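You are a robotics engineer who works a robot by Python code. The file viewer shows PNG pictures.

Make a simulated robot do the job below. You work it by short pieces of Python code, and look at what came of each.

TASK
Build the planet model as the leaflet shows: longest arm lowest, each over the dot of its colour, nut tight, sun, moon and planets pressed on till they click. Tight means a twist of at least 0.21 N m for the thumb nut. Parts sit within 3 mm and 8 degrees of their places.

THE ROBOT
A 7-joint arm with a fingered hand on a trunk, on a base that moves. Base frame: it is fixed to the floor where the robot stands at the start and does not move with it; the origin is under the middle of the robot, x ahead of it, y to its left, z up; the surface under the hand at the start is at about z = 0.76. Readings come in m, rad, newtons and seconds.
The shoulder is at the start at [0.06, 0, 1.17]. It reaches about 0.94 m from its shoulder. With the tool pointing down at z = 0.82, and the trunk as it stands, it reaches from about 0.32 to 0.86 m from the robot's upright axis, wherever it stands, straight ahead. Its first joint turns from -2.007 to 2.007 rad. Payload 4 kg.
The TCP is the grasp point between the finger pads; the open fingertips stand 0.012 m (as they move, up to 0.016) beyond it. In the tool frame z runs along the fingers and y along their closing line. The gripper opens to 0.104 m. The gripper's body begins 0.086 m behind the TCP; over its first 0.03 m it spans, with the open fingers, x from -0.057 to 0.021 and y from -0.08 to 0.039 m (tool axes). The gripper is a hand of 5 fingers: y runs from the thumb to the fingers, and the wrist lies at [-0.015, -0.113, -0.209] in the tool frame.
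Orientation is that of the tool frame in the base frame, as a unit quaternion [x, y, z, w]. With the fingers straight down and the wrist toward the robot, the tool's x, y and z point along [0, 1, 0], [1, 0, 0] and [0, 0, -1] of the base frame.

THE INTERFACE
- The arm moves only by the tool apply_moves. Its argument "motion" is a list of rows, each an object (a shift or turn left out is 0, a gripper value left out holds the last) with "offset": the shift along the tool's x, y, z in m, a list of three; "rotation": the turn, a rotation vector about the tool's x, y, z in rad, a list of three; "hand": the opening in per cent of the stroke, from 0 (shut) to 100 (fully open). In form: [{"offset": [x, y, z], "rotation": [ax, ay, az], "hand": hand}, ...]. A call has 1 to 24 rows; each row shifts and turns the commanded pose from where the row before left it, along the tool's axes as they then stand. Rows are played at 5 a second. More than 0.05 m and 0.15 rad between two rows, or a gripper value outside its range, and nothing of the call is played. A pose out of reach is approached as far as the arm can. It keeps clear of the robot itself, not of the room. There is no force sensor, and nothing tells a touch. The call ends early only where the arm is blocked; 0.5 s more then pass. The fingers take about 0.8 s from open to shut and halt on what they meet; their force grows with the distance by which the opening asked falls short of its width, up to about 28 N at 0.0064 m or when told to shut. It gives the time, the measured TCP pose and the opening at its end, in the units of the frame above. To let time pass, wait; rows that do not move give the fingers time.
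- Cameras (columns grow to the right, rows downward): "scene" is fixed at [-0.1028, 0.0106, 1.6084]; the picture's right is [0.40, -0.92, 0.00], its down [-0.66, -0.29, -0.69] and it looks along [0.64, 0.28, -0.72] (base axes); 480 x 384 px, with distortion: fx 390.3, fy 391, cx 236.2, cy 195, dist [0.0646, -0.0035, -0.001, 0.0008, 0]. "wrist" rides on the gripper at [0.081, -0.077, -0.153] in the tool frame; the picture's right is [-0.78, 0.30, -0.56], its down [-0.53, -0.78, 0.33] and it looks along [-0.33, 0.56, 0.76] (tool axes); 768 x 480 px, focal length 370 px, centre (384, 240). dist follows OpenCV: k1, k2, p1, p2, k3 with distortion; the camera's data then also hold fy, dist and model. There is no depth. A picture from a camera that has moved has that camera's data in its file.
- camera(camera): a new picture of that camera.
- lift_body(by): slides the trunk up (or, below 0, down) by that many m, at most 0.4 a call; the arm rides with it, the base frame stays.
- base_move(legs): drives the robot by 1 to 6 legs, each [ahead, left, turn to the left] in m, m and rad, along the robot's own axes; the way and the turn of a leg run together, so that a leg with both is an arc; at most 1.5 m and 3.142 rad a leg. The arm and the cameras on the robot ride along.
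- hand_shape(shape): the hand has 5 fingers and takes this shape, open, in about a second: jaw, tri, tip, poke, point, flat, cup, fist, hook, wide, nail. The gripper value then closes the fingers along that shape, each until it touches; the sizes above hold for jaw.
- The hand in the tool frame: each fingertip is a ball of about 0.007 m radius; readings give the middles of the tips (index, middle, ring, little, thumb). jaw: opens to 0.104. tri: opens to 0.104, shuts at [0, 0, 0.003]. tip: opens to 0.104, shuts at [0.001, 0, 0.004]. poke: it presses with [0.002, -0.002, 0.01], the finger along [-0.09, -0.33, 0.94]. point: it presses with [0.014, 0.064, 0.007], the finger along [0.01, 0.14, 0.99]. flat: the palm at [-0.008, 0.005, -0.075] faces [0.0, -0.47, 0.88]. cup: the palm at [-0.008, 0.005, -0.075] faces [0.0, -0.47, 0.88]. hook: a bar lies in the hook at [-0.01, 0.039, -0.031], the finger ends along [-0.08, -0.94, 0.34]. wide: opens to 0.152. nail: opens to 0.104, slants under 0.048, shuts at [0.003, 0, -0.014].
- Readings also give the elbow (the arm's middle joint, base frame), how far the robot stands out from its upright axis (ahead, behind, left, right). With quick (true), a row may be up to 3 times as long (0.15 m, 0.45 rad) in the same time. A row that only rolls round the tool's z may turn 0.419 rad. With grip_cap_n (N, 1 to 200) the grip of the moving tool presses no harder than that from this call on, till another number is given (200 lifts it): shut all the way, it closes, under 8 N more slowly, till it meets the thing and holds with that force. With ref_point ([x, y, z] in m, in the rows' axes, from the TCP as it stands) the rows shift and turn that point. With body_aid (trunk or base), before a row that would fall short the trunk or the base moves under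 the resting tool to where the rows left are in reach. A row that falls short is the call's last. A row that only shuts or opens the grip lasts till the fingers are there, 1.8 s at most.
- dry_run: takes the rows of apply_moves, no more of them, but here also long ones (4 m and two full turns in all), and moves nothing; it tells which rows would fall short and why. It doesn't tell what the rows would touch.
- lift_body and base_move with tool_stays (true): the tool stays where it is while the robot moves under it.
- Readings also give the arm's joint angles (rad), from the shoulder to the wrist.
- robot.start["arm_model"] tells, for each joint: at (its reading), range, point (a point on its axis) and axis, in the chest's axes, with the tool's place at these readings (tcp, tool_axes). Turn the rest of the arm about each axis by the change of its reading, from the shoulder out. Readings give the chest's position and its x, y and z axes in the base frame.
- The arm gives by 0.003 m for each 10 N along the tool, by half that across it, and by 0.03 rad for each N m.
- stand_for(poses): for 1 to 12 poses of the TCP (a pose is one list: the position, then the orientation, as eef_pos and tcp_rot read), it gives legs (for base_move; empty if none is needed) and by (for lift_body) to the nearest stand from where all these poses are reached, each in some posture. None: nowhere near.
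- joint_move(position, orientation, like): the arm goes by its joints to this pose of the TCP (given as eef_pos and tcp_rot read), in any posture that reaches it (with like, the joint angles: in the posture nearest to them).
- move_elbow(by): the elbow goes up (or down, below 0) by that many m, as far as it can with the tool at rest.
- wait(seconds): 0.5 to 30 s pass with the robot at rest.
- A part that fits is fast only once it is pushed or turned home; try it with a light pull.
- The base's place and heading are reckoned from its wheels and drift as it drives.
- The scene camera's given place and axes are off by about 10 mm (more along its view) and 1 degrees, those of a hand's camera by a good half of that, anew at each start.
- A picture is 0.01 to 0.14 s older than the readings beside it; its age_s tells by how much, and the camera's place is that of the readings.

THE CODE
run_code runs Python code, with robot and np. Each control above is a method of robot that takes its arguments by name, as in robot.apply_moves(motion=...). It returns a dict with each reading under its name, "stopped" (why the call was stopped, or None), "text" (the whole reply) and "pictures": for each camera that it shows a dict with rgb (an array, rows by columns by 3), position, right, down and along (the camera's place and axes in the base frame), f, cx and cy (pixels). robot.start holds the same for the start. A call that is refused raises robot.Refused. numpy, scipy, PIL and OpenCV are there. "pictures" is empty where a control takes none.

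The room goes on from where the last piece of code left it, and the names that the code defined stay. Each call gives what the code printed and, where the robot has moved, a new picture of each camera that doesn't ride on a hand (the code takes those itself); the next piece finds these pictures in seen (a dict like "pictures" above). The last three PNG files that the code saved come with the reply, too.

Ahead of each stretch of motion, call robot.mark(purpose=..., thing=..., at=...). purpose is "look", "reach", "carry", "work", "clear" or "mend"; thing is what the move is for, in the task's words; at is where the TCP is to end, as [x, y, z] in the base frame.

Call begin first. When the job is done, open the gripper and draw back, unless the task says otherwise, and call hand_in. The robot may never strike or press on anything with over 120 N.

Request:
begin()

```text
The code runs in /workdir/runs/start0.
time: 0.0
eef_pos: [0.5248, 0.1757, 1.0373]
tcp_rot: [0.707, 0.707, -0.001, 0.0]
gripper_width: 0.1035
shape: jaw
fingertips: [[0.0059, 0.0578, 0.0031], [-0.0115, 0.0588, 0.0044], [-0.0279, 0.059, 0.0003], [-0.0432, 0.0572, -0.0186], [0.0002, -0.0594, 0.0016]]
joint angles: [-0.583, 0.405, -0.187, 1.948, -0.75, 0.269, 1.108]
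elbow: [0.1709, 0.0765, 1.4914]
trunk travel left (down, up): [-0.75, 0.24]
robot x, y, heading: [0.002, 0.0008, -0.002]
stands out: [0.602, 0.276, 0.276, 0.276]
chest position: [0.001, 0.0019, 1.1695]
chest axes: [[1.0, 0.0, -0.0012], [0.0, 1.0, -0.0012], [0.0012, 0.0012, 1.0]]
at 0 s; pictures: scene
```

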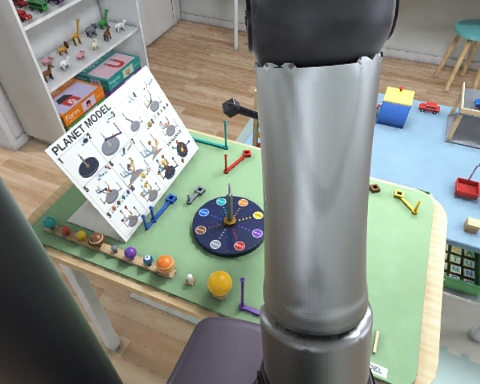

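```python
import numpy as np, cv2, json
from PIL import Image
print(robot.start.keys())
print(json.dumps(robot.start['arm_model']))
r=robot.camera(camera='wrist')
print(r['text'])
p=r['pictures']['wrist']
print({k:v for k,v in p.items() if k!='rgb'})
Image.fromarray(p['rgb']).save('w0.png')
s=robot.start['pictures']['scene']
print({k:v for k,v in s.items() if k!='rgb'})
Image.fromarray(s['rgb']).resize((1440,1152),Image.LANCZOS).save('s0.png')
```

```text
dict_keys(['stopped', 'text', 'time', 'eef_pos', 'tcp_rot', 'gripper_width', 'shape', 'fingertips', 'joint angles', 'elbow', 'trunk travel left (down, up)', 'robot x, y, heading', 'stands out', 'chest position', 'chest axes', 'pictures', 'arm_model'])
{"at": [-0.58224, 0.40492, -0.18692, 1.94831, -0.74979, 0.26843, 1.10828], "range": [[-1.95477, 1.95477], [-0.31416, 2.70526], [-2.56563, 2.56563], [0.03491, 2.6529], [-2.86234, 2.86234], [-2.00713, 2.00713], [-3.00197, 3.00197]], "point": [[0.0587, -0.0013, -0.0998], [0.0586, -0.0014, 0.0002], [0.0931, 0.0212, 0.0968], [0.1734, 0.074, 0.3221], [0.2491, 0.1007, 0.244], [0.4099, 0.1574, 0.0779], [0.4521, 0.1575, 0.0221]], "axis": [[0.0012, 0.0012, -1.0], [-0.5499, 0.8352, 0.0004], [0.328, 0.2155, 0.9198], [-0.3976, 0.9147, -0.0726], [0.6757, 0.2384, -0.6976], [-0.714, 0.447, -0.5389], [0.6029, 0.0012, -0.7978]], "slides": [false, false, false, false, false, false, false], "tcp": [0.5236, 0.1728, -0.1311], "tool_axes": [[0.0, 1.0, 0.0015], [1.0, 0.0, 0.0013], [0.0013, 0.0015, -1.0]]}
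taken
{'position': array([0.4499, 0.2569, 1.1906]), 'right': array([ 0.2951, -0.776 ,  0.5575]), 'down': array([-0.7773, -0.5343, -0.3322]), 'along': array([ 0.5557, -0.3353, -0.7608]), 'f': 369.9, 'cx': 384.0, 'cy': 240.0, 'age_s': 0.027}
{'position': array([-0.1028,  0.0106,  1.6084]), 'right': array([ 0.3978, -0.9175,  0.    ]), 'down': array([-0.6613, -0.2868, -0.6931]), 'along': array([ 0.6359,  0.2757, -0.7208]), 'f': 390.3, 'cx': 236.2, 'cy': 195.0, 'fy': 391.0, 'dist': array([ 0.0646, -0.0035, -0.001 ,  0.0008,  0.    ]), 'model': 'radial', 'age_s': 0.067}
at 0 s; pictures: w0.png, s0.png
```

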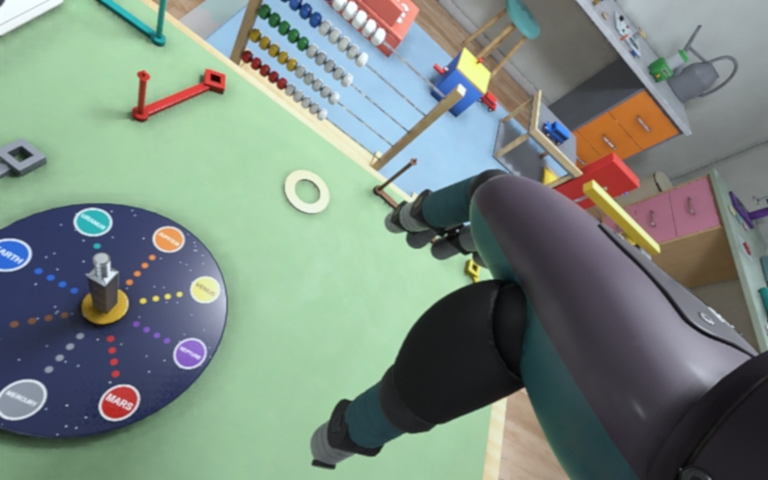

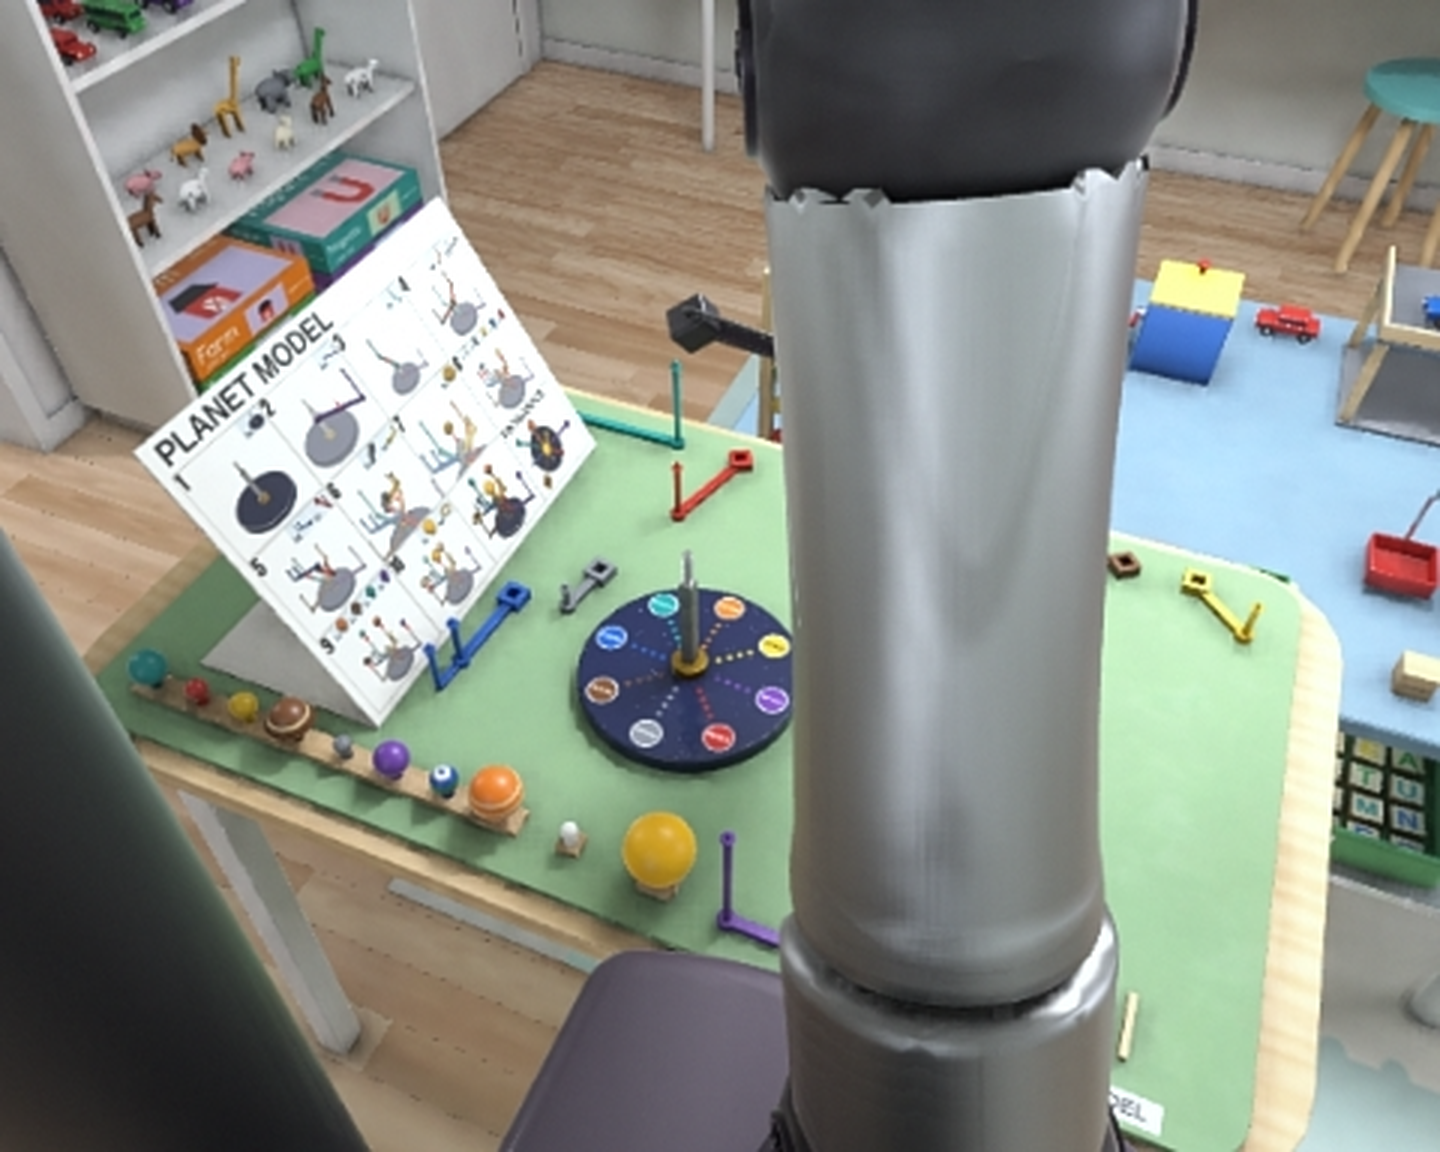

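```python
from scipy.spatial.transform import Rotation as Rot
import pickle
def ray(p,u,v):
    if 'dist' in p:
        K=np.array([[p['f'],0,p['cx']],[0,p.get('fy',p['f']),p['cy']],[0,0,1]])
        x,y=cv2.undistortPoints(np.array([[[u,v]]],float),K,np.array(p['dist'])).ravel()
    else:
        x,y=(u-p['cx'])/p['f'],(v-p['cy'])/p['f']
    d=np.array(p['right'])*x+np.array(p['down'])*y+np.array(p['along'])
    return d/np.linalg.norm(d)
def onz(p,u,v,z=0.76):
    d=ray(p,u,v);o=np.array(p['position'])
    return o+d*(z-o[2])/d[2]
def proj(p,X):
    X=np.atleast_2d(X)-np.array(p['position'])
    c=np.stack([X@p['right'],X@p['down'],X@p['along']],1)
    if 'dist' in p:
        K=np.array([[p['f'],0,p['cx']],[0,p.get('fy',p['f']),p['cy']],[0,0,1]])
        return cv2.projectPoints(c,np.zeros(3),np.zeros(3),K,np.array(p['dist']))[0].reshape(-1,2).squeeze()
    return np.stack([p['cx']+p['f']*c[:,0]/c[:,2],p['cy']+p['f']*c[:,1]/c[:,2]],1).squeeze()
def tri(obs):
    A=np.zeros((3,3));b=np.zeros(3)
    for p,u,v in obs:
        d=ray(p,u,v);M=np.eye(3)-np.outer(d,d);A+=M;b+=M@p['position']
    X=np.linalg.solve(A,b)
    return X,[np.round(proj(p,X)-[u,v],1) for p,u,v in obs]
def crop(p,x0,y0,x1,y1,k,name,grid=0):
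    im=p['rgb'] if isinstance(p,dict) else p
    c=cv2.resize(im[y0:y1,x0:x1],None,fx=k,fy=k,interpolation=cv2.INTER_CUBIC).copy()
    if grid:
        for x in range(-(-x0//grid)*grid,x1,grid):
            X=int((x-x0+.5)*k); cv2.line(c,(X,0),(X,8),(255,0,0),1); cv2.putText(c,str(x),(X+2,20),0,.4,(255,0,0),1)
        for y in range(-(-y0//grid)*grid,y1,grid):
            Y=int((y-y0+.5)*k); cv2.line(c,(0,Y),(8,Y),(255,0,0),1); cv2.putText(c,str(y),(10,Y+4),0,.4,(255,0,0),1)
    if name: Image.fromarray(c).save(name)
    return c
S0=s;W0=p
np.set_printoptions(precision=4,suppress=True,linewidth=150)
for n,(u,v) in dict(base=(689,675),leafBL=(378,725),leafBR=(596,443),teal=(678,443),redhub=(740,462),redtip=(678,517),greyhub=(600,572),bluehub=(513,597),bluetip=(440,687),brownhub=(1124,565),yelhub=(1196,582),yeltip=(1243,637),purp=(727,920),sun=(660,890),moon=(570,850),jup=(497,820),ura=(148,685),stick=(1128,1025)).items():
    print(n,onz(S0,u/3-.33,v/3-.33))
print(tri([(S0,689/3,662/3),(W0,105,307)]))
print(tri([(S0,740/3,460/3),(W0,214,80)]))
print(tri([(S0,677/3,466/3),(W0,143,74)]))
print(onz(W0,307,191))
crop(S0,40,60,205,245,7,'leaf.png')
```

```text
base [0.5321 0.3069 0.76  ]
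leafBL [0.3685 0.5396 0.76  ]
leafBR [0.8007 0.5431 0.76  ]
teal [0.8379 0.4576 0.76  ]
redhub [0.8352 0.3803 0.76  ]
redtip [0.7256 0.4065 0.76  ]
greyhub [0.6194 0.4451 0.76  ]
bluehub [0.5539 0.5085 0.76  ]
bluetip [0.4276 0.5125 0.76  ]
brownhub [ 0.8396 -0.0387  0.76  ]
yelhub [ 0.8433 -0.1076  0.76  ]
yeltip [ 0.7857 -0.1576  0.76  ]
purp [0.3174 0.1779 0.76  ]
sun [0.3199 0.2373 0.76  ]
moon [0.3234 0.3208 0.76  ]
jup [0.3246 0.3907 0.76  ]
ura [0.3248 0.758  0.76  ]
stick [ 0.3595 -0.1218  0.76  ]
(array([0.5114, 0.3007, 0.8033]), [array([-1.6, -0.1]), array([6.1, 0.7])])
(array([0.7954, 0.3679, 0.795 ]), [array([-1.3,  0.3]), array([3.8, 0.6])])
(array([0.6878, 0.3904, 0.8653]), [array([-1.1, -0.3]), array([3.9, 2.3])])
[0.7587 0.2037 0.76  ]
at 0 s; pictures: leaf.png
```

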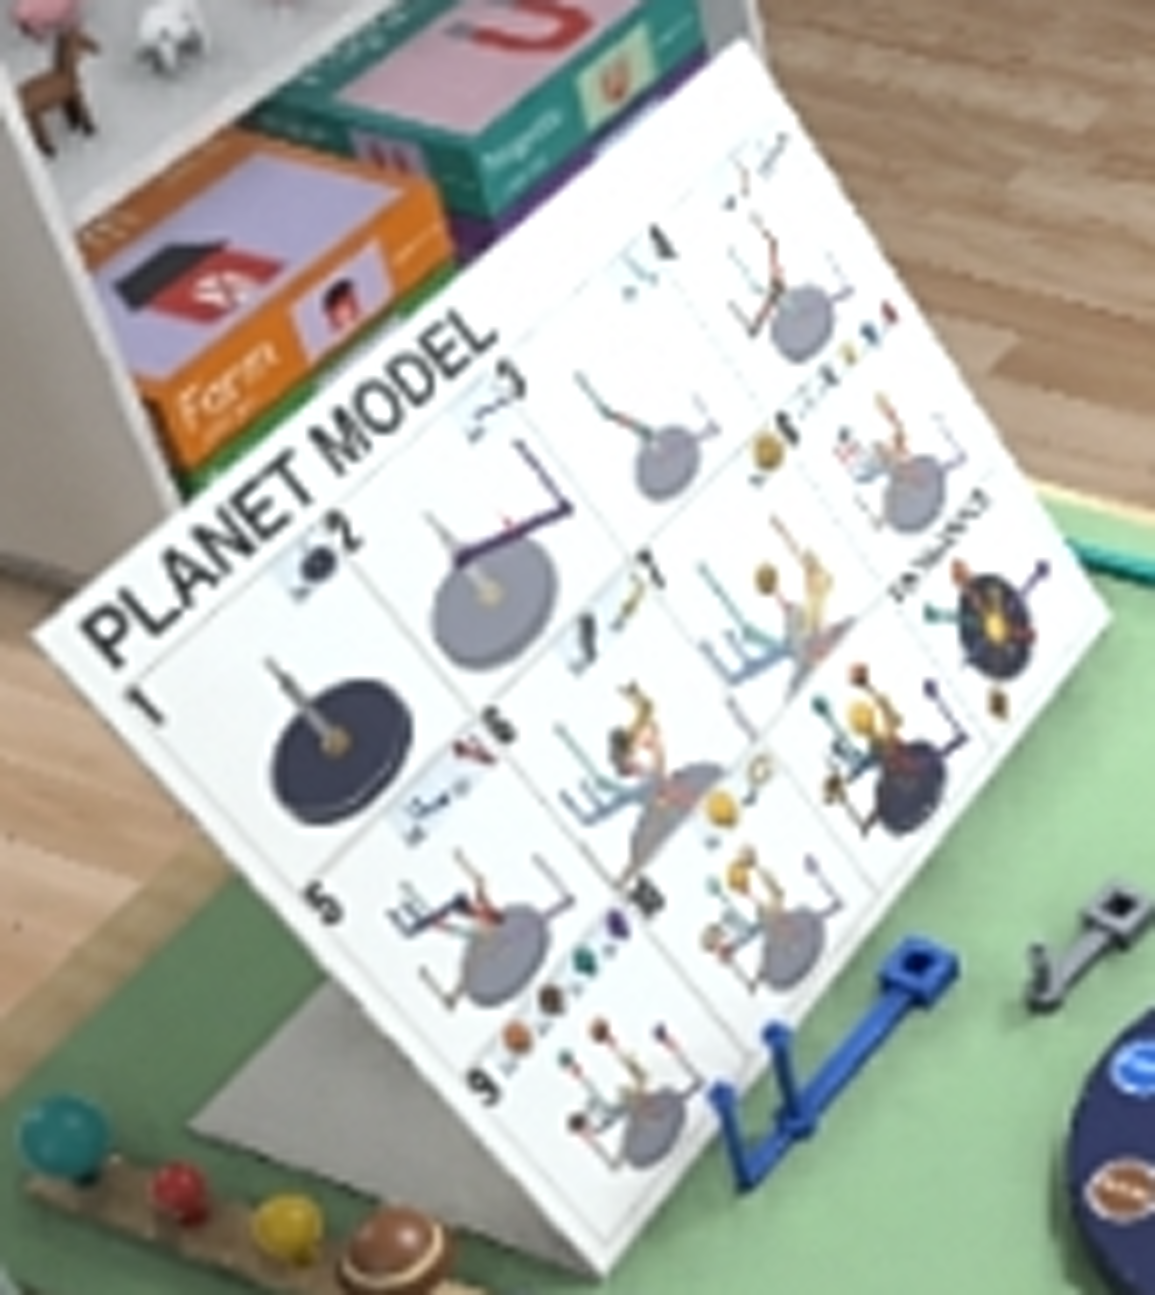

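```python
AM=robot.start['arm_model']
q0=np.array(AM['at']);PT=np.array(AM['point']);AX=np.array(AM['axis']);AX/=np.linalg.norm(AX,axis=1)[:,None];RNG=np.array(AM['range'])
R_t0=Rot.from_matrix(np.array(AM['tool_axes']).T).as_matrix();p_t0=np.array(AM['tcp'])
def fk(q,chest=np.array([0.001,0.0019,1.1695]),allp=False):
    R=np.eye(3);t=np.zeros(3);pts=[]
    for i in range(7):
        pts.append(R@PT[i]+t+chest)
        Ri=Rot.from_rotvec(AX[i]*(q[i]-q0[i])).as_matrix()
        t=t+R@(PT[i]-Ri@PT[i]);R=R@Ri
    if allp: return R@p_t0+t+chest,R@R_t0,np.array(pts)
    return R@p_t0+t+chest,R@R_t0
from scipy.optimize import least_squares
def ik(p,R,qi,chest=np.array([0.001,0.0019,1.1695])):
    def f(q):
        pp,RR=fk(q,chest)
        return np.r_[pp-p,0.3*Rot.from_matrix(RR@R.T).as_rotvec(),0.002*(q-qi)]
    s=least_squares(f,np.clip(qi,RNG[:,0]+.03,RNG[:,1]-.03),bounds=(RNG[:,0]+.02,RNG[:,1]-.02))
    return s.x,np.linalg.norm(s.fun[:6])
R0=np.array([[0,1,0],[1,0,0],[0,0,-1.]]).T
def Rz(a): return Rot.from_euler('z',a,degrees=True).as_matrix()
def Rdown(yaw): return Rz(yaw)@R0
def pose(r): return np.array(r['eef_pos']),Rot.from_quat(r['tcp_rot']).as_matrix()
pp,RR=pose(robot.start)
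CAM_t=RR.T@(W0['position']-pp);CAM_R=RR.T@np.array([W0['right'],W0['down'],W0['along']]).T
print(CAM_t,CAM_R.T)
def vcam(p,R):
    M=R@CAM_R
    return dict(position=p+R@CAM_t,right=M[:,0],down=M[:,1],along=M[:,2],f=369.9,cx=384.,cy=240.)
for (u,v),x in [((134,452),0.36),((440,197),0.785)]:
    d=ray(S0,u/3,v/3);print(S0['position']+d*(x-S0['position'][0])/d[0])
for yaw in range(-120,181,30):
    q,e=ik(np.array([0.52,0.3,0.85]),Rdown(yaw),q0);print(yaw,q.round(2),round(e,4))
print([m for m in dir(robot) if not m.startswith('_')])
```

```text
[ 0.081  -0.0751 -0.1533] [[-0.7768  0.2943 -0.5568]
 [-0.5338 -0.7768  0.3341]
 [-0.3342  0.5568  0.7605]]
[0.36   0.6829 1.0326]
[0.785  0.684  1.0328]
-120 [-0.72  1.39 -0.13  0.71 -0.1   1.65  2.78] 0.0001
-90 [-0.85  1.27 -0.22  0.98 -0.25  1.36  2.42] 0.0001
-60 [-0.96  1.16 -0.29  1.27 -0.43  0.97  2.15] 0.0
-30 [-1.05  1.08 -0.4   1.53 -0.59  0.53  1.91] 0.0
0 [-1.11  1.07 -0.57  1.7  -0.49  0.03  1.42] 0.0
30 [-0.81  0.98 -0.33  1.75 -0.64 -0.26  0.87] 0.0
60 [-0.49  0.98 -0.08  1.66 -1.41 -0.4   0.94] 0.0
90 [-0.56  1.08 -0.27  1.46 -1.81 -0.84  0.97] 0.0
120 [-0.59  1.21 -0.38  1.19 -2.03 -1.21  0.81] 0.0001
150 [-0.63  1.35 -0.49  0.9  -2.16 -1.53  0.58] 0.0001
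180 [-0.7   1.48 -0.65  0.65 -2.25 -1.77  0.27] 0.0001
['Refused', 'start']
at 0 s; pictures: none, as the robot has not moved
```

```python
from scipy.optimize import minimize
from matplotlib.path import Path as MPath
```

```text
Traceback (most recent call last):
  File "code4", line 3, in <module>
    from matplotlib.path import Path as MPath
ModuleNotFoundError: No module named 'matplotlib'
at 0 s; pictures: none, as the robot has not moved
```

```python
from scipy.optimize import minimize
LB=np.array([[0.36,0.54,0.765],[0.79,0.54,0.765],[0.785,0.664,0.995],[0.36,0.664,0.995]])
gridL=np.array([LB[0]*(1-a)*(1-b)+LB[1]*a*(1-b)+LB[2]*a*b+LB[3]*(1-a)*b for a in np.linspace(0,1,9) for b in np.linspace(0,1,7)])
free=np.array([(0,0),(768,0),(768,300),(600,165),(470,165),(380,200),(380,260),(400,310),(295,430),(295,480),(0,480)],np.float32)
nL=np.array([0,-0.886,0.464])
def cost(x,ret=False):
    p=x[:3];R=Rot.from_rotvec(x[3:]).as_matrix()@Rdown(60)
    c=vcam(p,R);uv=proj(c,gridL)
    d=np.array([cv2.pointPolygonTest(free,(float(u),float(v)),True) for u,v in uv])
    G=uv.reshape(9,7,2)
    sx=np.linalg.norm(np.diff(G,axis=0),axis=2)/0.0537;sy=np.linalg.norm(np.diff(G,axis=1),axis=2)/0.0435
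    res=min(sx.min(),sy.min())
    tips=p+(R@np.array([[0,0.07,0.01],[0,-0.07,0.01],[-0.05,0.07,0],[0.08,-0.08,-0.15]]).T).T
    clr=((tips-LB[0])@nL).min()
    pen=np.sum(np.clip(3-d,0,None)**2)*0.2+1e6*max(0,0.09-clr)**2+1e6*max(0,0.93-tips[:,2].min())**2+60*np.sum(x[3:]**2)
    if ret: return res,clr,tips[:,2].min(),uv[[0,6,56,62]],R
    return -res+pen
best=[]
rng=np.random.default_rng(0)
for k in range(8):
    x0=np.r_[0.55,0.35,1.0,0.4,0,0]+rng.normal(0,1,6)*[.04,.04,.03,.3,.3,.4]
    s_=minimize(cost,x0,method='Nelder-Mead',options=dict(maxfev=2500));best.append((s_.fun,s_.x))
best.sort(key=lambda a:a[0])
for f,x in best[:5]:
    res,clr,zm,uv,R=cost(x,True);q,e=ik(x[:3],R,q0)
    print(round(f),x,round(res),clr,zm,uv.round().tolist(),q.round(2),e)
```

```text
-786 [0.8116 0.3638 0.9703 0.5599 0.2725 0.6085] 840 0.19443729903783663 0.9303674127554464 [[1.0, 207.0], [77.0, -1.0], [339.0, 337.0], [414.0, 129.0]] [-0.22  1.65 -0.66  0.05 -1.31 -1.4   1.75] 0.13554666760420295
-759 [ 0.7369  0.4469  1.137   0.4178 -0.021   0.8965] 824 0.19811247617520136 1.1002518812312034 [[-1.0, 212.0], [151.0, 59.0], [250.0, 465.0], [400.0, 310.0]] [-0.37  1.41 -0.72  0.05 -1.37 -1.49  1.63] 0.0946917381971505
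-614 [0.6896 0.2945 1.0318 0.4092 0.2244 0.1834] 634 0.2872725038654041 1.0040973089126624 [[14.0, 251.0], [-0.0, -0.0], [370.0, 280.0], [402.0, 99.0]] [-0.32  1.27 -0.48  0.64 -1.65 -1.39  1.82] 0.00012217210625655407
-609 [0.6612 0.2579 0.9723 0.7139 0.2018 0.1191] 644 0.3075102543201391 0.9299525626637355 [[1.0, 308.0], [11.0, 65.0], [377.0, 298.0], [380.0, 124.0]] [-0.16  1.27 -0.22  0.96 -1.53 -1.37  1.45] 7.310642385050362e-05
-608 [0.7148 0.2113 0.9729 0.6356 0.1354 0.274 ] 640 0.34483577109356367 0.929890173812582 [[1.0, 215.0], [48.0, 2.0], [347.0, 276.0], [379.0, 112.0]] [-0.09  1.52 -0.47  0.41 -1.43 -1.54  1.61] 0.00018037468259359796
at 0 s; pictures: none, as the robot has not moved
```

```python
def cost(x,ret=False):
    p=x[:3];R=Rot.from_rotvec(x[3:]).as_matrix()@Rdown(0)
    c=vcam(p,R);uv=proj(c,gridL)
    d=np.array([cv2.pointPolygonTest(free,(float(u),float(v)),True) for u,v in uv])
    G=uv.reshape(9,7,2)
    sx=np.linalg.norm(np.diff(G,axis=0),axis=2)/0.0537;sy=np.linalg.norm(np.diff(G,axis=1),axis=2)/0.0435
    res=min(sx.min(),sy.min())*.5+.25*(sx.mean()+sy.mean())
    tips=p+(R@np.array([[0,0.07,0.01],[0,-0.07,0.01],[-0.05,0.07,0],[0.08,-0.08,-0.15]]).T).T
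    clr=((tips-LB[0])@nL).min()
    w=p+R@[-0.015,-0.113,-0.209]
    pen=np.sum(np.clip(0-d,0,None)**2)*0.02+1e6*max(0,0.09-clr)**2+1e6*max(0,0.94-tips[:,2].min())**2+1e5*max(0,np.linalg.norm(w-[0.06,0,1.17])-0.62)**2
    if ret: return res,clr,tips[:,2].min(),uv[[0,6,56,62]],R
    return -res+pen
best=[]
for k in range(10):
    x0=np.r_[0.6,0.45,0.96,0.9,0,0.2]+rng.normal(0,1,6)*[.03,.03,.02,.15,.15,.2]
    s_=minimize(cost,x0,method='Powell',options=dict(maxfev=2500));s_=minimize(cost,s_.x,method='Nelder-Mead',options=dict(maxfev=1500));best.append((s_.fun,s_.x))
best.sort(key=lambda a:a[0])
for f,x in best[:6]:
    res,clr,zm,uv,R=cost(x,True);q,e=ik(x[:3],R,q0)
    print(round(f),x,round(res),round(clr,3),round(zm,3),uv.round().tolist(),q.round(2),round(e,4))
```

```text
-875 [ 0.558   0.3198  1.0116  0.7916  0.6215 -0.3571] 885 0.284 0.939 [[280.0, 403.0], [-1.0, 495.0], [289.0, 77.0], [-2.0, -15.0]] [ 0.14  0.91  0.71  1.51 -0.03  0.52  0.87] 0.0
-875 [ 0.558   0.3198  1.0116  0.7915  0.6216 -0.3571] 885 0.284 0.939 [[280.0, 403.0], [-1.0, 495.0], [289.0, 77.0], [-2.0, -15.0]] [ 0.14  0.91  0.71  1.51 -0.03  0.52  0.87] 0.0
-875 [ 0.5579  0.3198  1.0116  0.7916  0.6215 -0.3572] 885 0.284 0.939 [[280.0, 403.0], [-1.0, 495.0], [289.0, 77.0], [-2.0, -15.0]] [ 0.14  0.91  0.71  1.51 -0.03  0.52  0.87] 0.0
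-875 [ 0.5579  0.3198  1.0116  0.7916  0.6214 -0.3572] 885 0.284 0.94 [[280.0, 403.0], [-1.0, 495.0], [289.0, 77.0], [-2.0, -15.0]] [ 0.14  0.91  0.71  1.51 -0.03  0.52  0.87] 0.0
-875 [ 0.558   0.3198  1.0116  0.7916  0.6216 -0.3571] 885 0.284 0.939 [[280.0, 403.0], [-1.0, 495.0], [289.0, 77.0], [-2.0, -15.0]] [ 0.14  0.91  0.71  1.51 -0.03  0.52  0.87] 0.0
-875 [ 0.5578  0.3198  1.0116  0.7917  0.6213 -0.3574] 885 0.284 0.939 [[280.0, 403.0], [-1.0, 495.0], [289.0, 77.0], [-2.0, -15.0]] [ 0.14  0.91  0.71  1.51 -0.03  0.52  0.87] 0.0
at 0 s; pictures: none, as the robot has not moved
```

```python
from scipy.spatial.transform import Slerp
LOG=[];PICS={}
ST=dict(r=robot.start)
ST['p'],ST['R']=pose(robot.start)   # commanded pose as I track it
ST['R']=Rdown(0)
def rows_from(poses,hands=None):
    p,R=ST['p'],ST['R'];rows=[]
    for i,(pn,Rn) in enumerate(poses):
        row=dict(offset=[float(x) for x in R.T@(pn-p)],rotation=[float(x) for x in Rot.from_matrix(R.T@Rn).as_rotvec()])
        if hands is not None and hands[i] is not None: row['hand']=float(hands[i])
        rows.append(row);p,R=pn,Rn
    return rows
def interp(wps,v=0.04,w=0.13):
    # wps: (p,R[,v]) ; straight legs cut in rows
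    p,R=ST['p'],ST['R'];out=[]
    for wp in wps:
        pn=np.array(wp[0],float);Rn=R if wp[1] is None else wp[1];vv=wp[2] if len(wp)>2 else v
        rv=Rot.from_matrix(R.T@Rn).as_rotvec()
        n=max(1,int(np.ceil(max(np.linalg.norm(pn-p)/vv,np.linalg.norm(rv)/w)-1e-6)))
        for k in range(1,n+1):
            out.append((p+(pn-p)*k/n,R@Rot.from_rotvec(rv*k/n).as_matrix()))
        p,R=pn,Rn
    return out
def status(r):
    p,R=pose(r)
    print('t',r['time'],'pos',p,'err mm',((p-ST['p'])*1e3).round(1),'rot err deg',np.degrees(Rot.from_matrix(R@ST['R'].T).as_rotvec()).round(2),'w',r['gripper_width'],'stop',r['stopped'],'q',np.round(r['joint angles'],2))
def play(poses,hands=None,**kw):
    for i in range(0,len(poses),24):
        ps=poses[i:i+24];hs=None if hands is None else hands[i:i+24]
        r=robot.apply_moves(motion=rows_from(ps,hs),**kw)
        ST['p'],ST['R']=ps[-1];ST['r']=r;LOG.append((ST['p'],ST['R'],{k:v for k,v in r.items() if k!='pictures'}))
        if r['stopped'] or 'short' in r['text']:
            print(r['text']);status(r);ST['p'],ST['R']=pose(r);raise RuntimeError('stopped')
    status(r);return r
def go(wps,hand=None,v=0.04,w=0.13,**kw):
    ps=interp(wps,v,w);hs=None
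    if hand is not None: hs=[hand]+[None]*(len(ps)-1)
    return play(ps,hs,**kw)
def dry(wps,v=0.04,w=0.13):
    ps=interp(wps,3,6)
    print(robot.dry_run(motion=rows_from(ps))['text'])
def shot(name,cam='wrist',save=True):
    r=robot.camera(camera=cam);p=dict(r['pictures'][cam]);p['tp'],p['tR']=pose(ST['r']);p['r']={k:v for k,v in ST['r'].items() if k!='pictures'}
    PICS[name]=p
    if save: Image.fromarray(p['rgb']).save(name+'.png')
    return p
W0['tp'],W0['tR']=pose(robot.start);PICS['w0']=W0
x=best[0][1];Rl=cost(x,True)[4];pl=x[:3]+[0,0,0.005]
print(vcam(pl,Rl))
dry([(pl,Rl)])
robot.mark(purpose='look',thing='leaflet',at=pl.tolist())
r=go([(pl,Rl)])
print(r['text'],r['pictures'].keys())
L1=shot('L1',save=False)
crop(np.ascontiguousarray(np.rot90(L1['rgb'][:,:400],-1)),0,0,480,400,3,'L1.png')
```

```text
{'position': array([0.6007, 0.2632, 1.1918]), 'right': array([ 0.0368, -0.9489, -0.3135]), 'down': array([-0.9987, -0.0463,  0.0227]), 'along': array([-0.036 ,  0.3122, -0.9494]), 'f': 369.9, 'cx': 384.0, 'cy': 240.0}
every row is in reach
fingertips at the last pose, as now bent (base frame): [[0.605, 0.321, 0.982], [0.596, 0.31, 0.971], [0.589, 0.296, 0.964], [0.587, 0.272, 0.967], [0.512, 0.324, 1.054]]
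t 3.1 pos [0.5573 0.3184 1.0166] err mm [-0.7 -1.4 -0. ] rot err deg [ 0.02 -0.05 -0.07] w 0.1035 stop None q [0.09 0.86 0.61 1.52 0.15 0.52 0.74]
time: 3.1
eef_pos: [0.5573, 0.3184, 1.0166]
tcp_rot: [0.729, 0.488, 0.058, -0.476]
gripper_width: 0.1035
shape: jaw
fingertips: [[0.0059, 0.0578, 0.0031], [-0.0115, 0.0588, 0.0044], [-0.0279, 0.059, 0.0003], [-0.0432, 0.0572, -0.0186], [0.0002, -0.0594, 0.0016]]
joint angles: [0.086, 0.855, 0.607, 1.52, 0.15, 0.525, 0.745]
elbow: [0.3238, -0.0198, 1.4022]
joints allow a turn about the tool's z of: [1.745, -2.967]
trunk travel left (down, up): [-0.75, 0.24]
robot x, y, heading: [0.002, 0.0008, -0.002]
stands out: [0.631, 0.276, 0.337, 0.276]
chest position: [0.0013, 0.0012, 1.1709]
chest axes: [[1.0, 0.0, -0.0018], [0.0, 1.0, -0.001], [0.0018, 0.001, 1.0]] dict_keys([])
at 3 s; pictures: scene, L1.png
```

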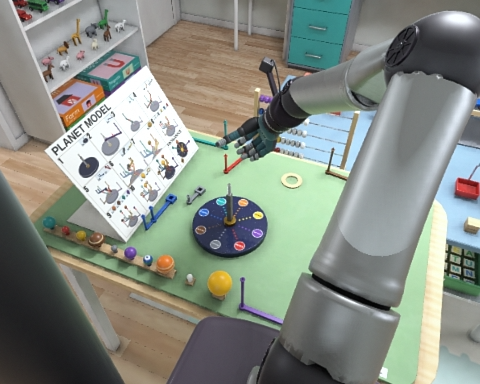

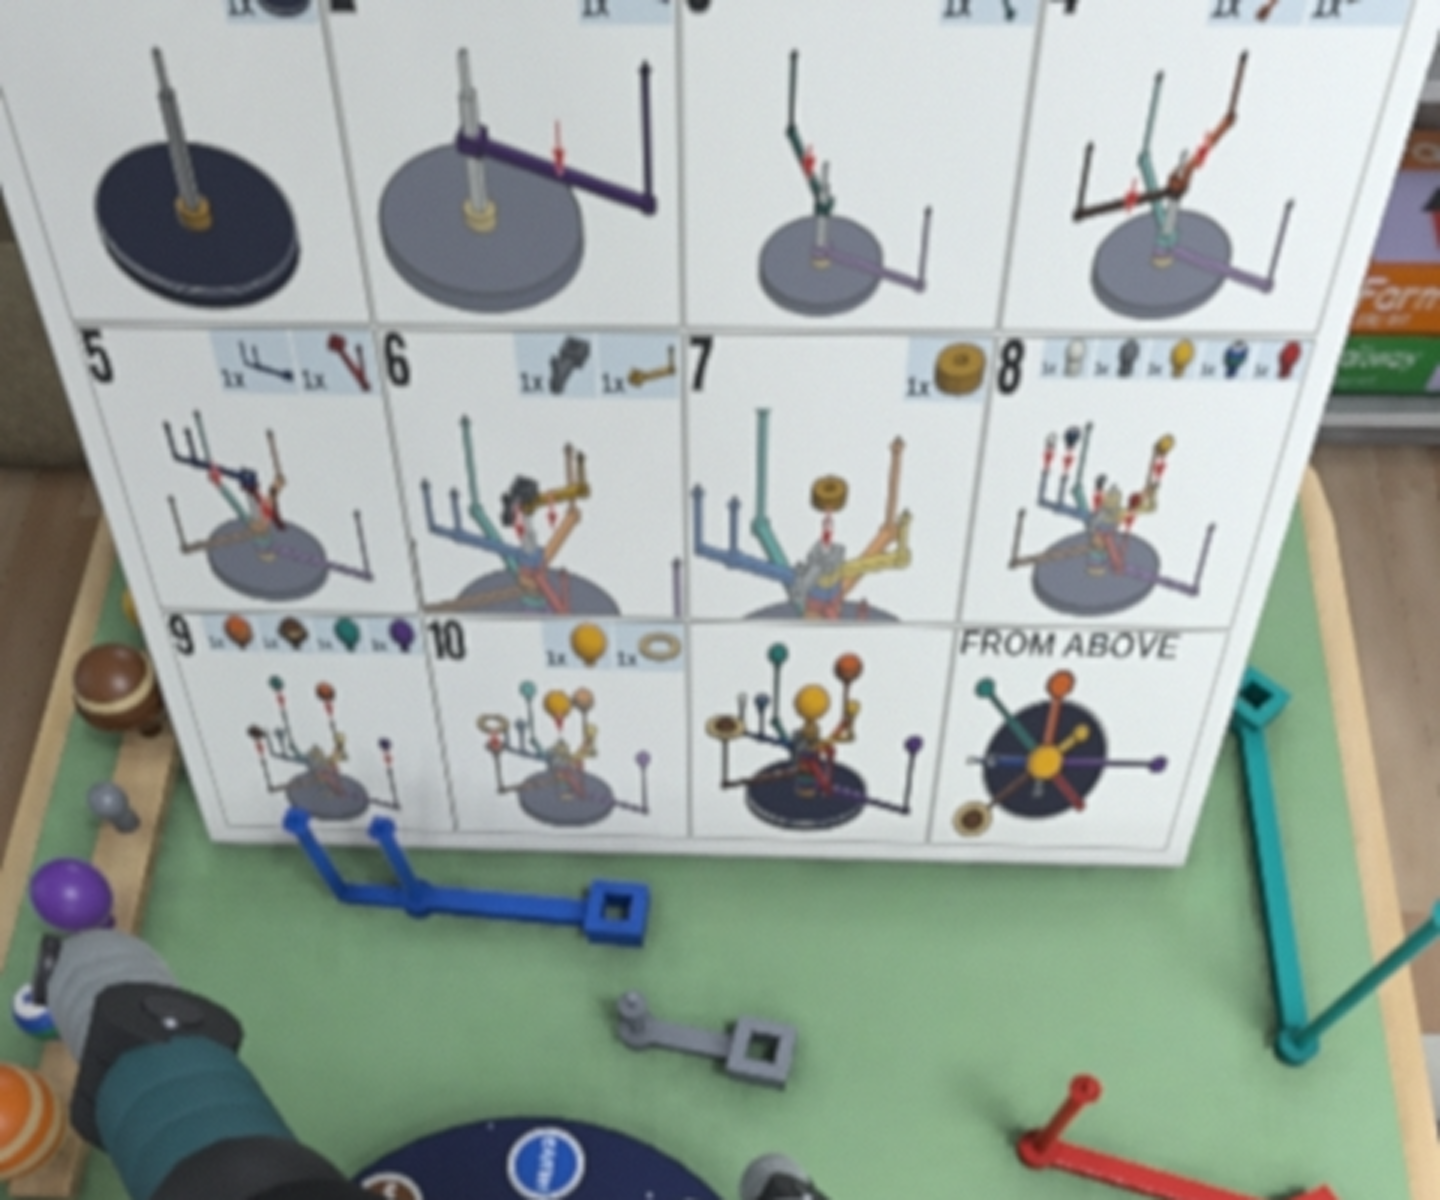

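```python
S1=dict(seen['scene']);PICS['S1']=S1;PICS['S0']=S0
crop(L1,0,0,768,480,2,'a.png',50)
crop(S1,130,110,450,384,4,'b.png',20)
crop(np.ascontiguousarray(np.rot90(L1['rgb'][:,:400],-1)),40,105,440,290,4,'c.png')
```

```text
at 3 s; pictures: a.png, b.png, c.png
```

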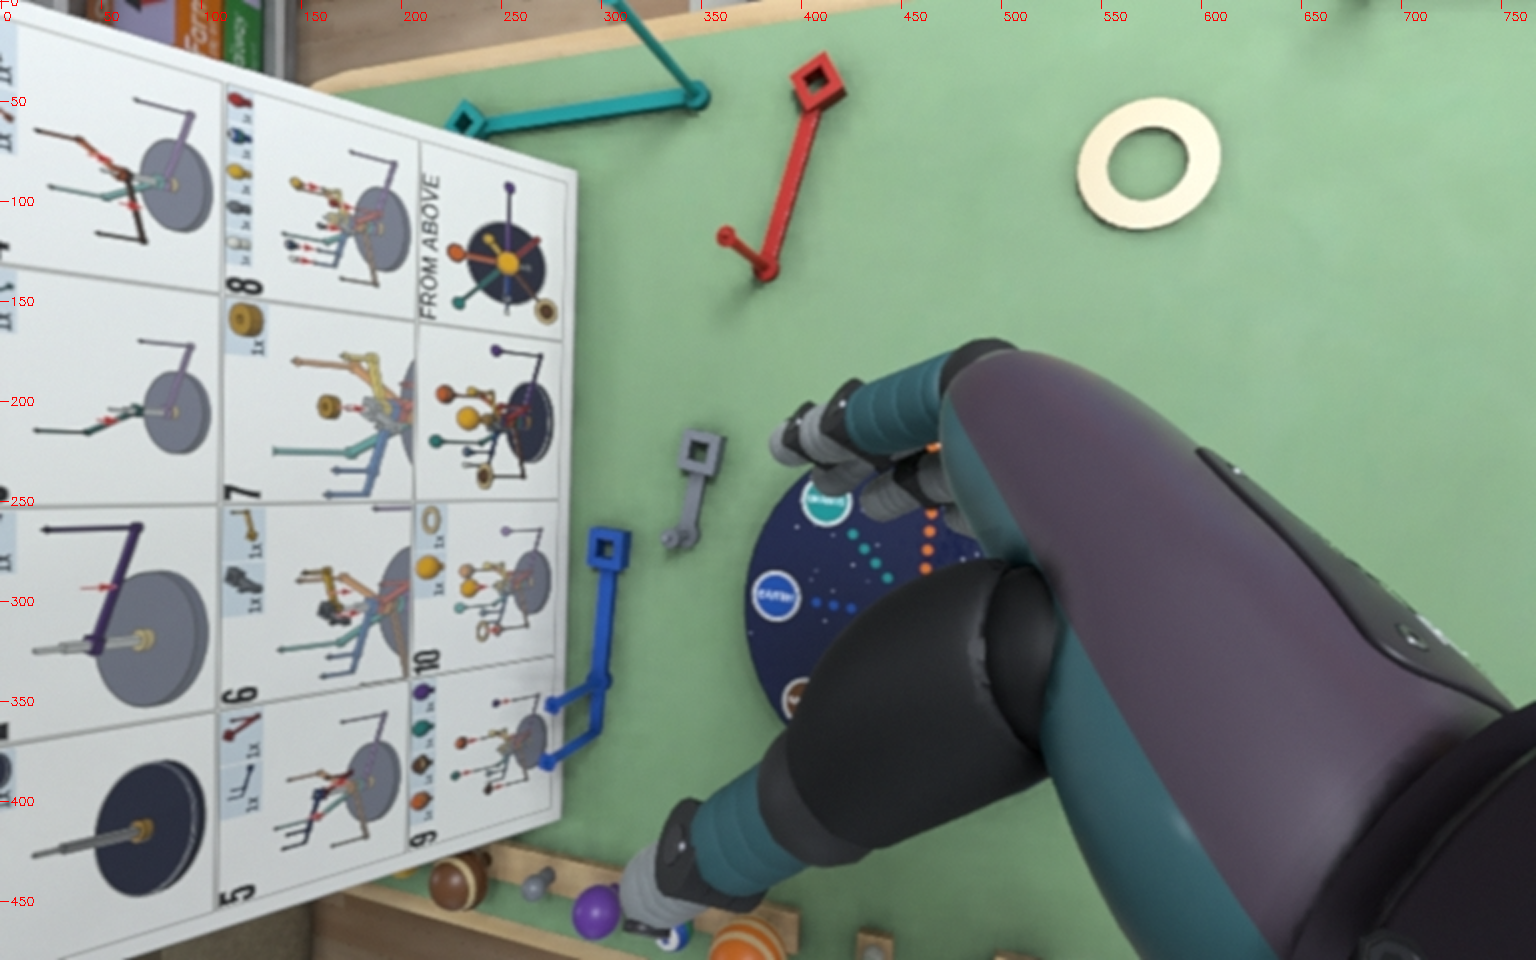

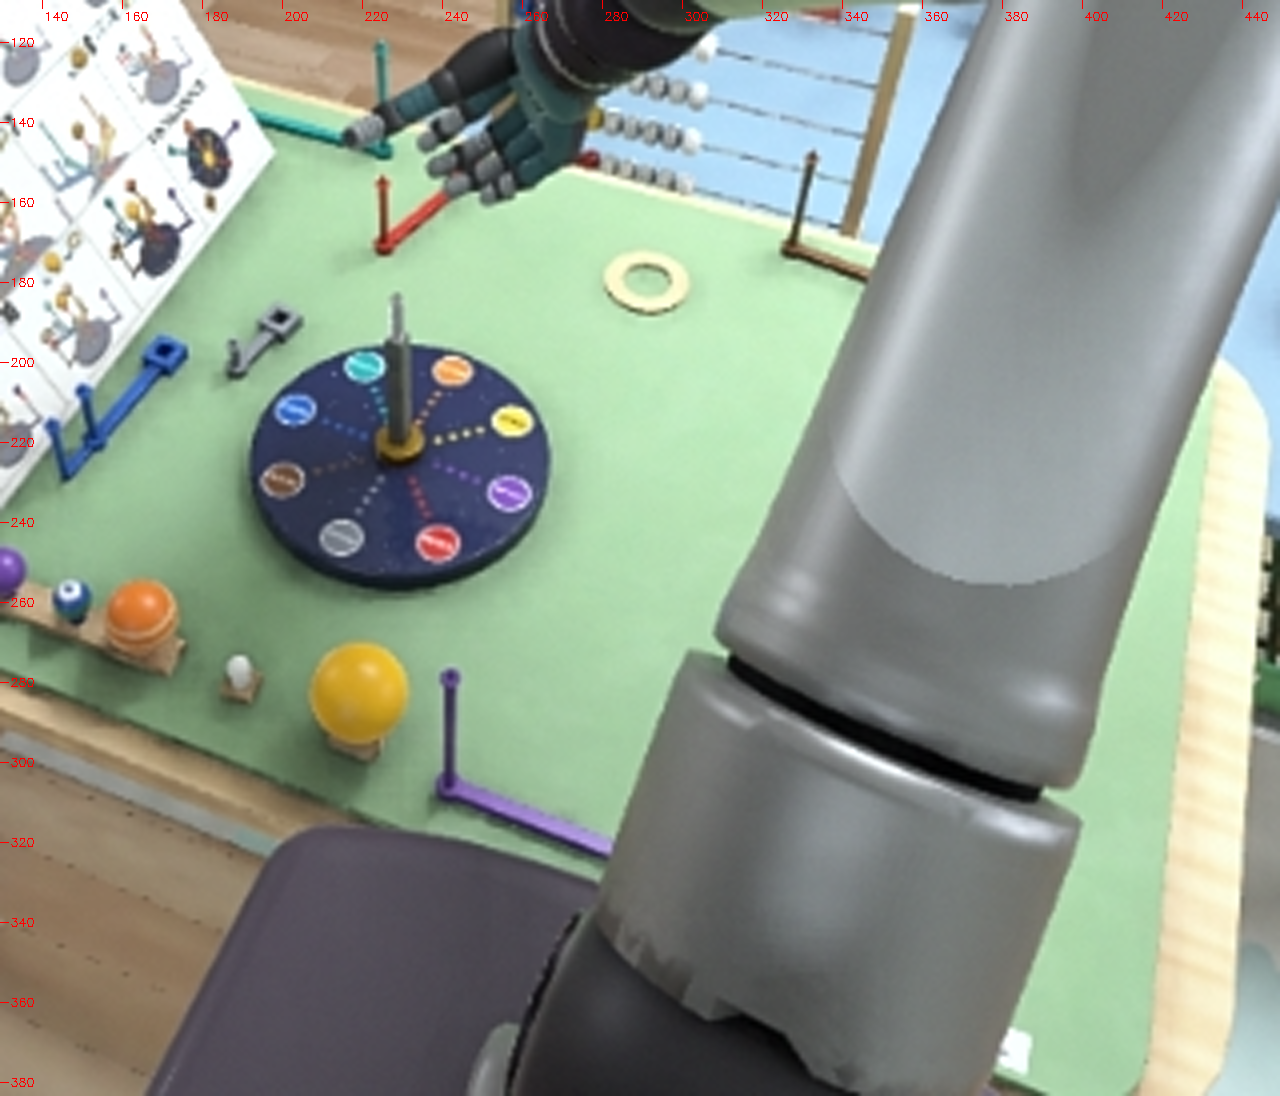

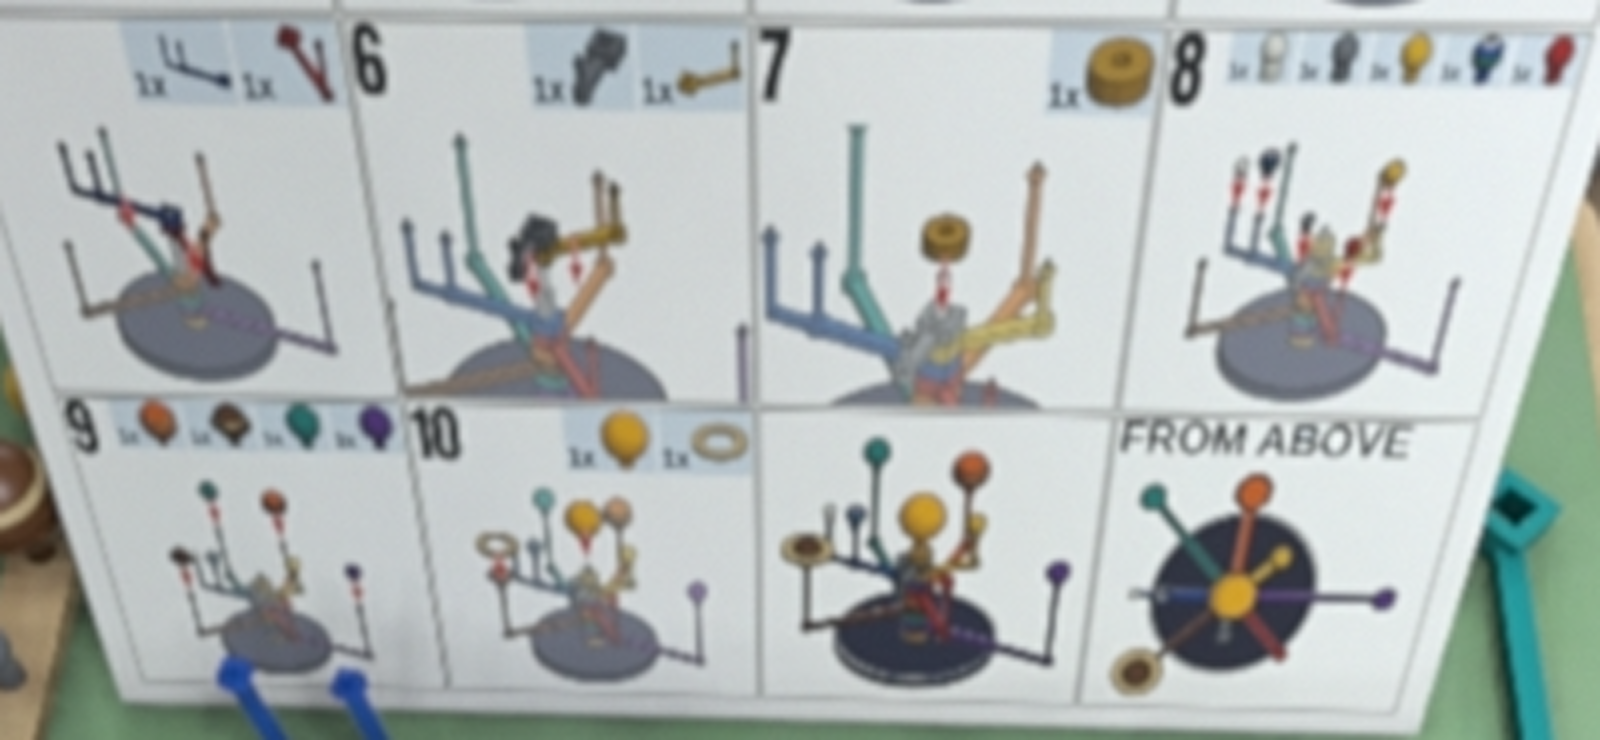

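```python
for P in (W0,L1):
    t=P['tR'].T@(P['position']-P['tp']);M=P['tR'].T@np.array([P['right'],P['down'],P['along']]).T
    print(t,M.T.ravel())
    pf,Rf=fk(np.array(P['r']['joint angles'] if 'r' in P else robot.start['joint angles']),np.array((P['r'] if 'r' in P else robot.start)['chest position']))
    print('fk',pf,P['tp'])
print(repr(L1['position'].tolist()),ST['r']['eef_pos'],ST['r']['tcp_rot'],ST['r']['joint angles'])
a=crop(W0,65,240,145,335,9,None,10);b=crop(W0,120,55,240,150,9,None,10)
Image.fromarray(np.hstack([a,b])).save('a.png')
a=crop(W0,0,125,70,195,10,None,10);b=crop(W0,85,0,185,70,10,None,10)
Image.fromarray(np.hstack([a,b])).save('b.png')
a=crop(L1,260,205,380,400,5,None,10);b=crop(L1,200,0,440,195,5,None,10)
Image.fromarray(np.hstack([a,b])).save('c.png')
```

```text
[ 0.081  -0.0751 -0.1533] [-0.7768  0.2943 -0.5568 -0.5338 -0.7768  0.3341 -0.3342  0.5568  0.7605]
fk [0.5246 0.1749 1.0384] [0.5248 0.1757 1.0373]
[ 0.0826 -0.0757 -0.1533] [-0.7772  0.2944 -0.5561 -0.5328 -0.7781  0.3327 -0.3349  0.5548  0.7616]
fk [0.5569 0.3176 1.0197] [0.5573 0.3184 1.0166]
[0.6002, 0.2628, 1.193] [0.5573, 0.3184, 1.0166] [0.729, 0.488, 0.058, -0.476] [0.086, 0.855, 0.607, 1.52, 0.15, 0.525, 0.745]
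at 3 s; pictures: a.png, b.png, c.png
```

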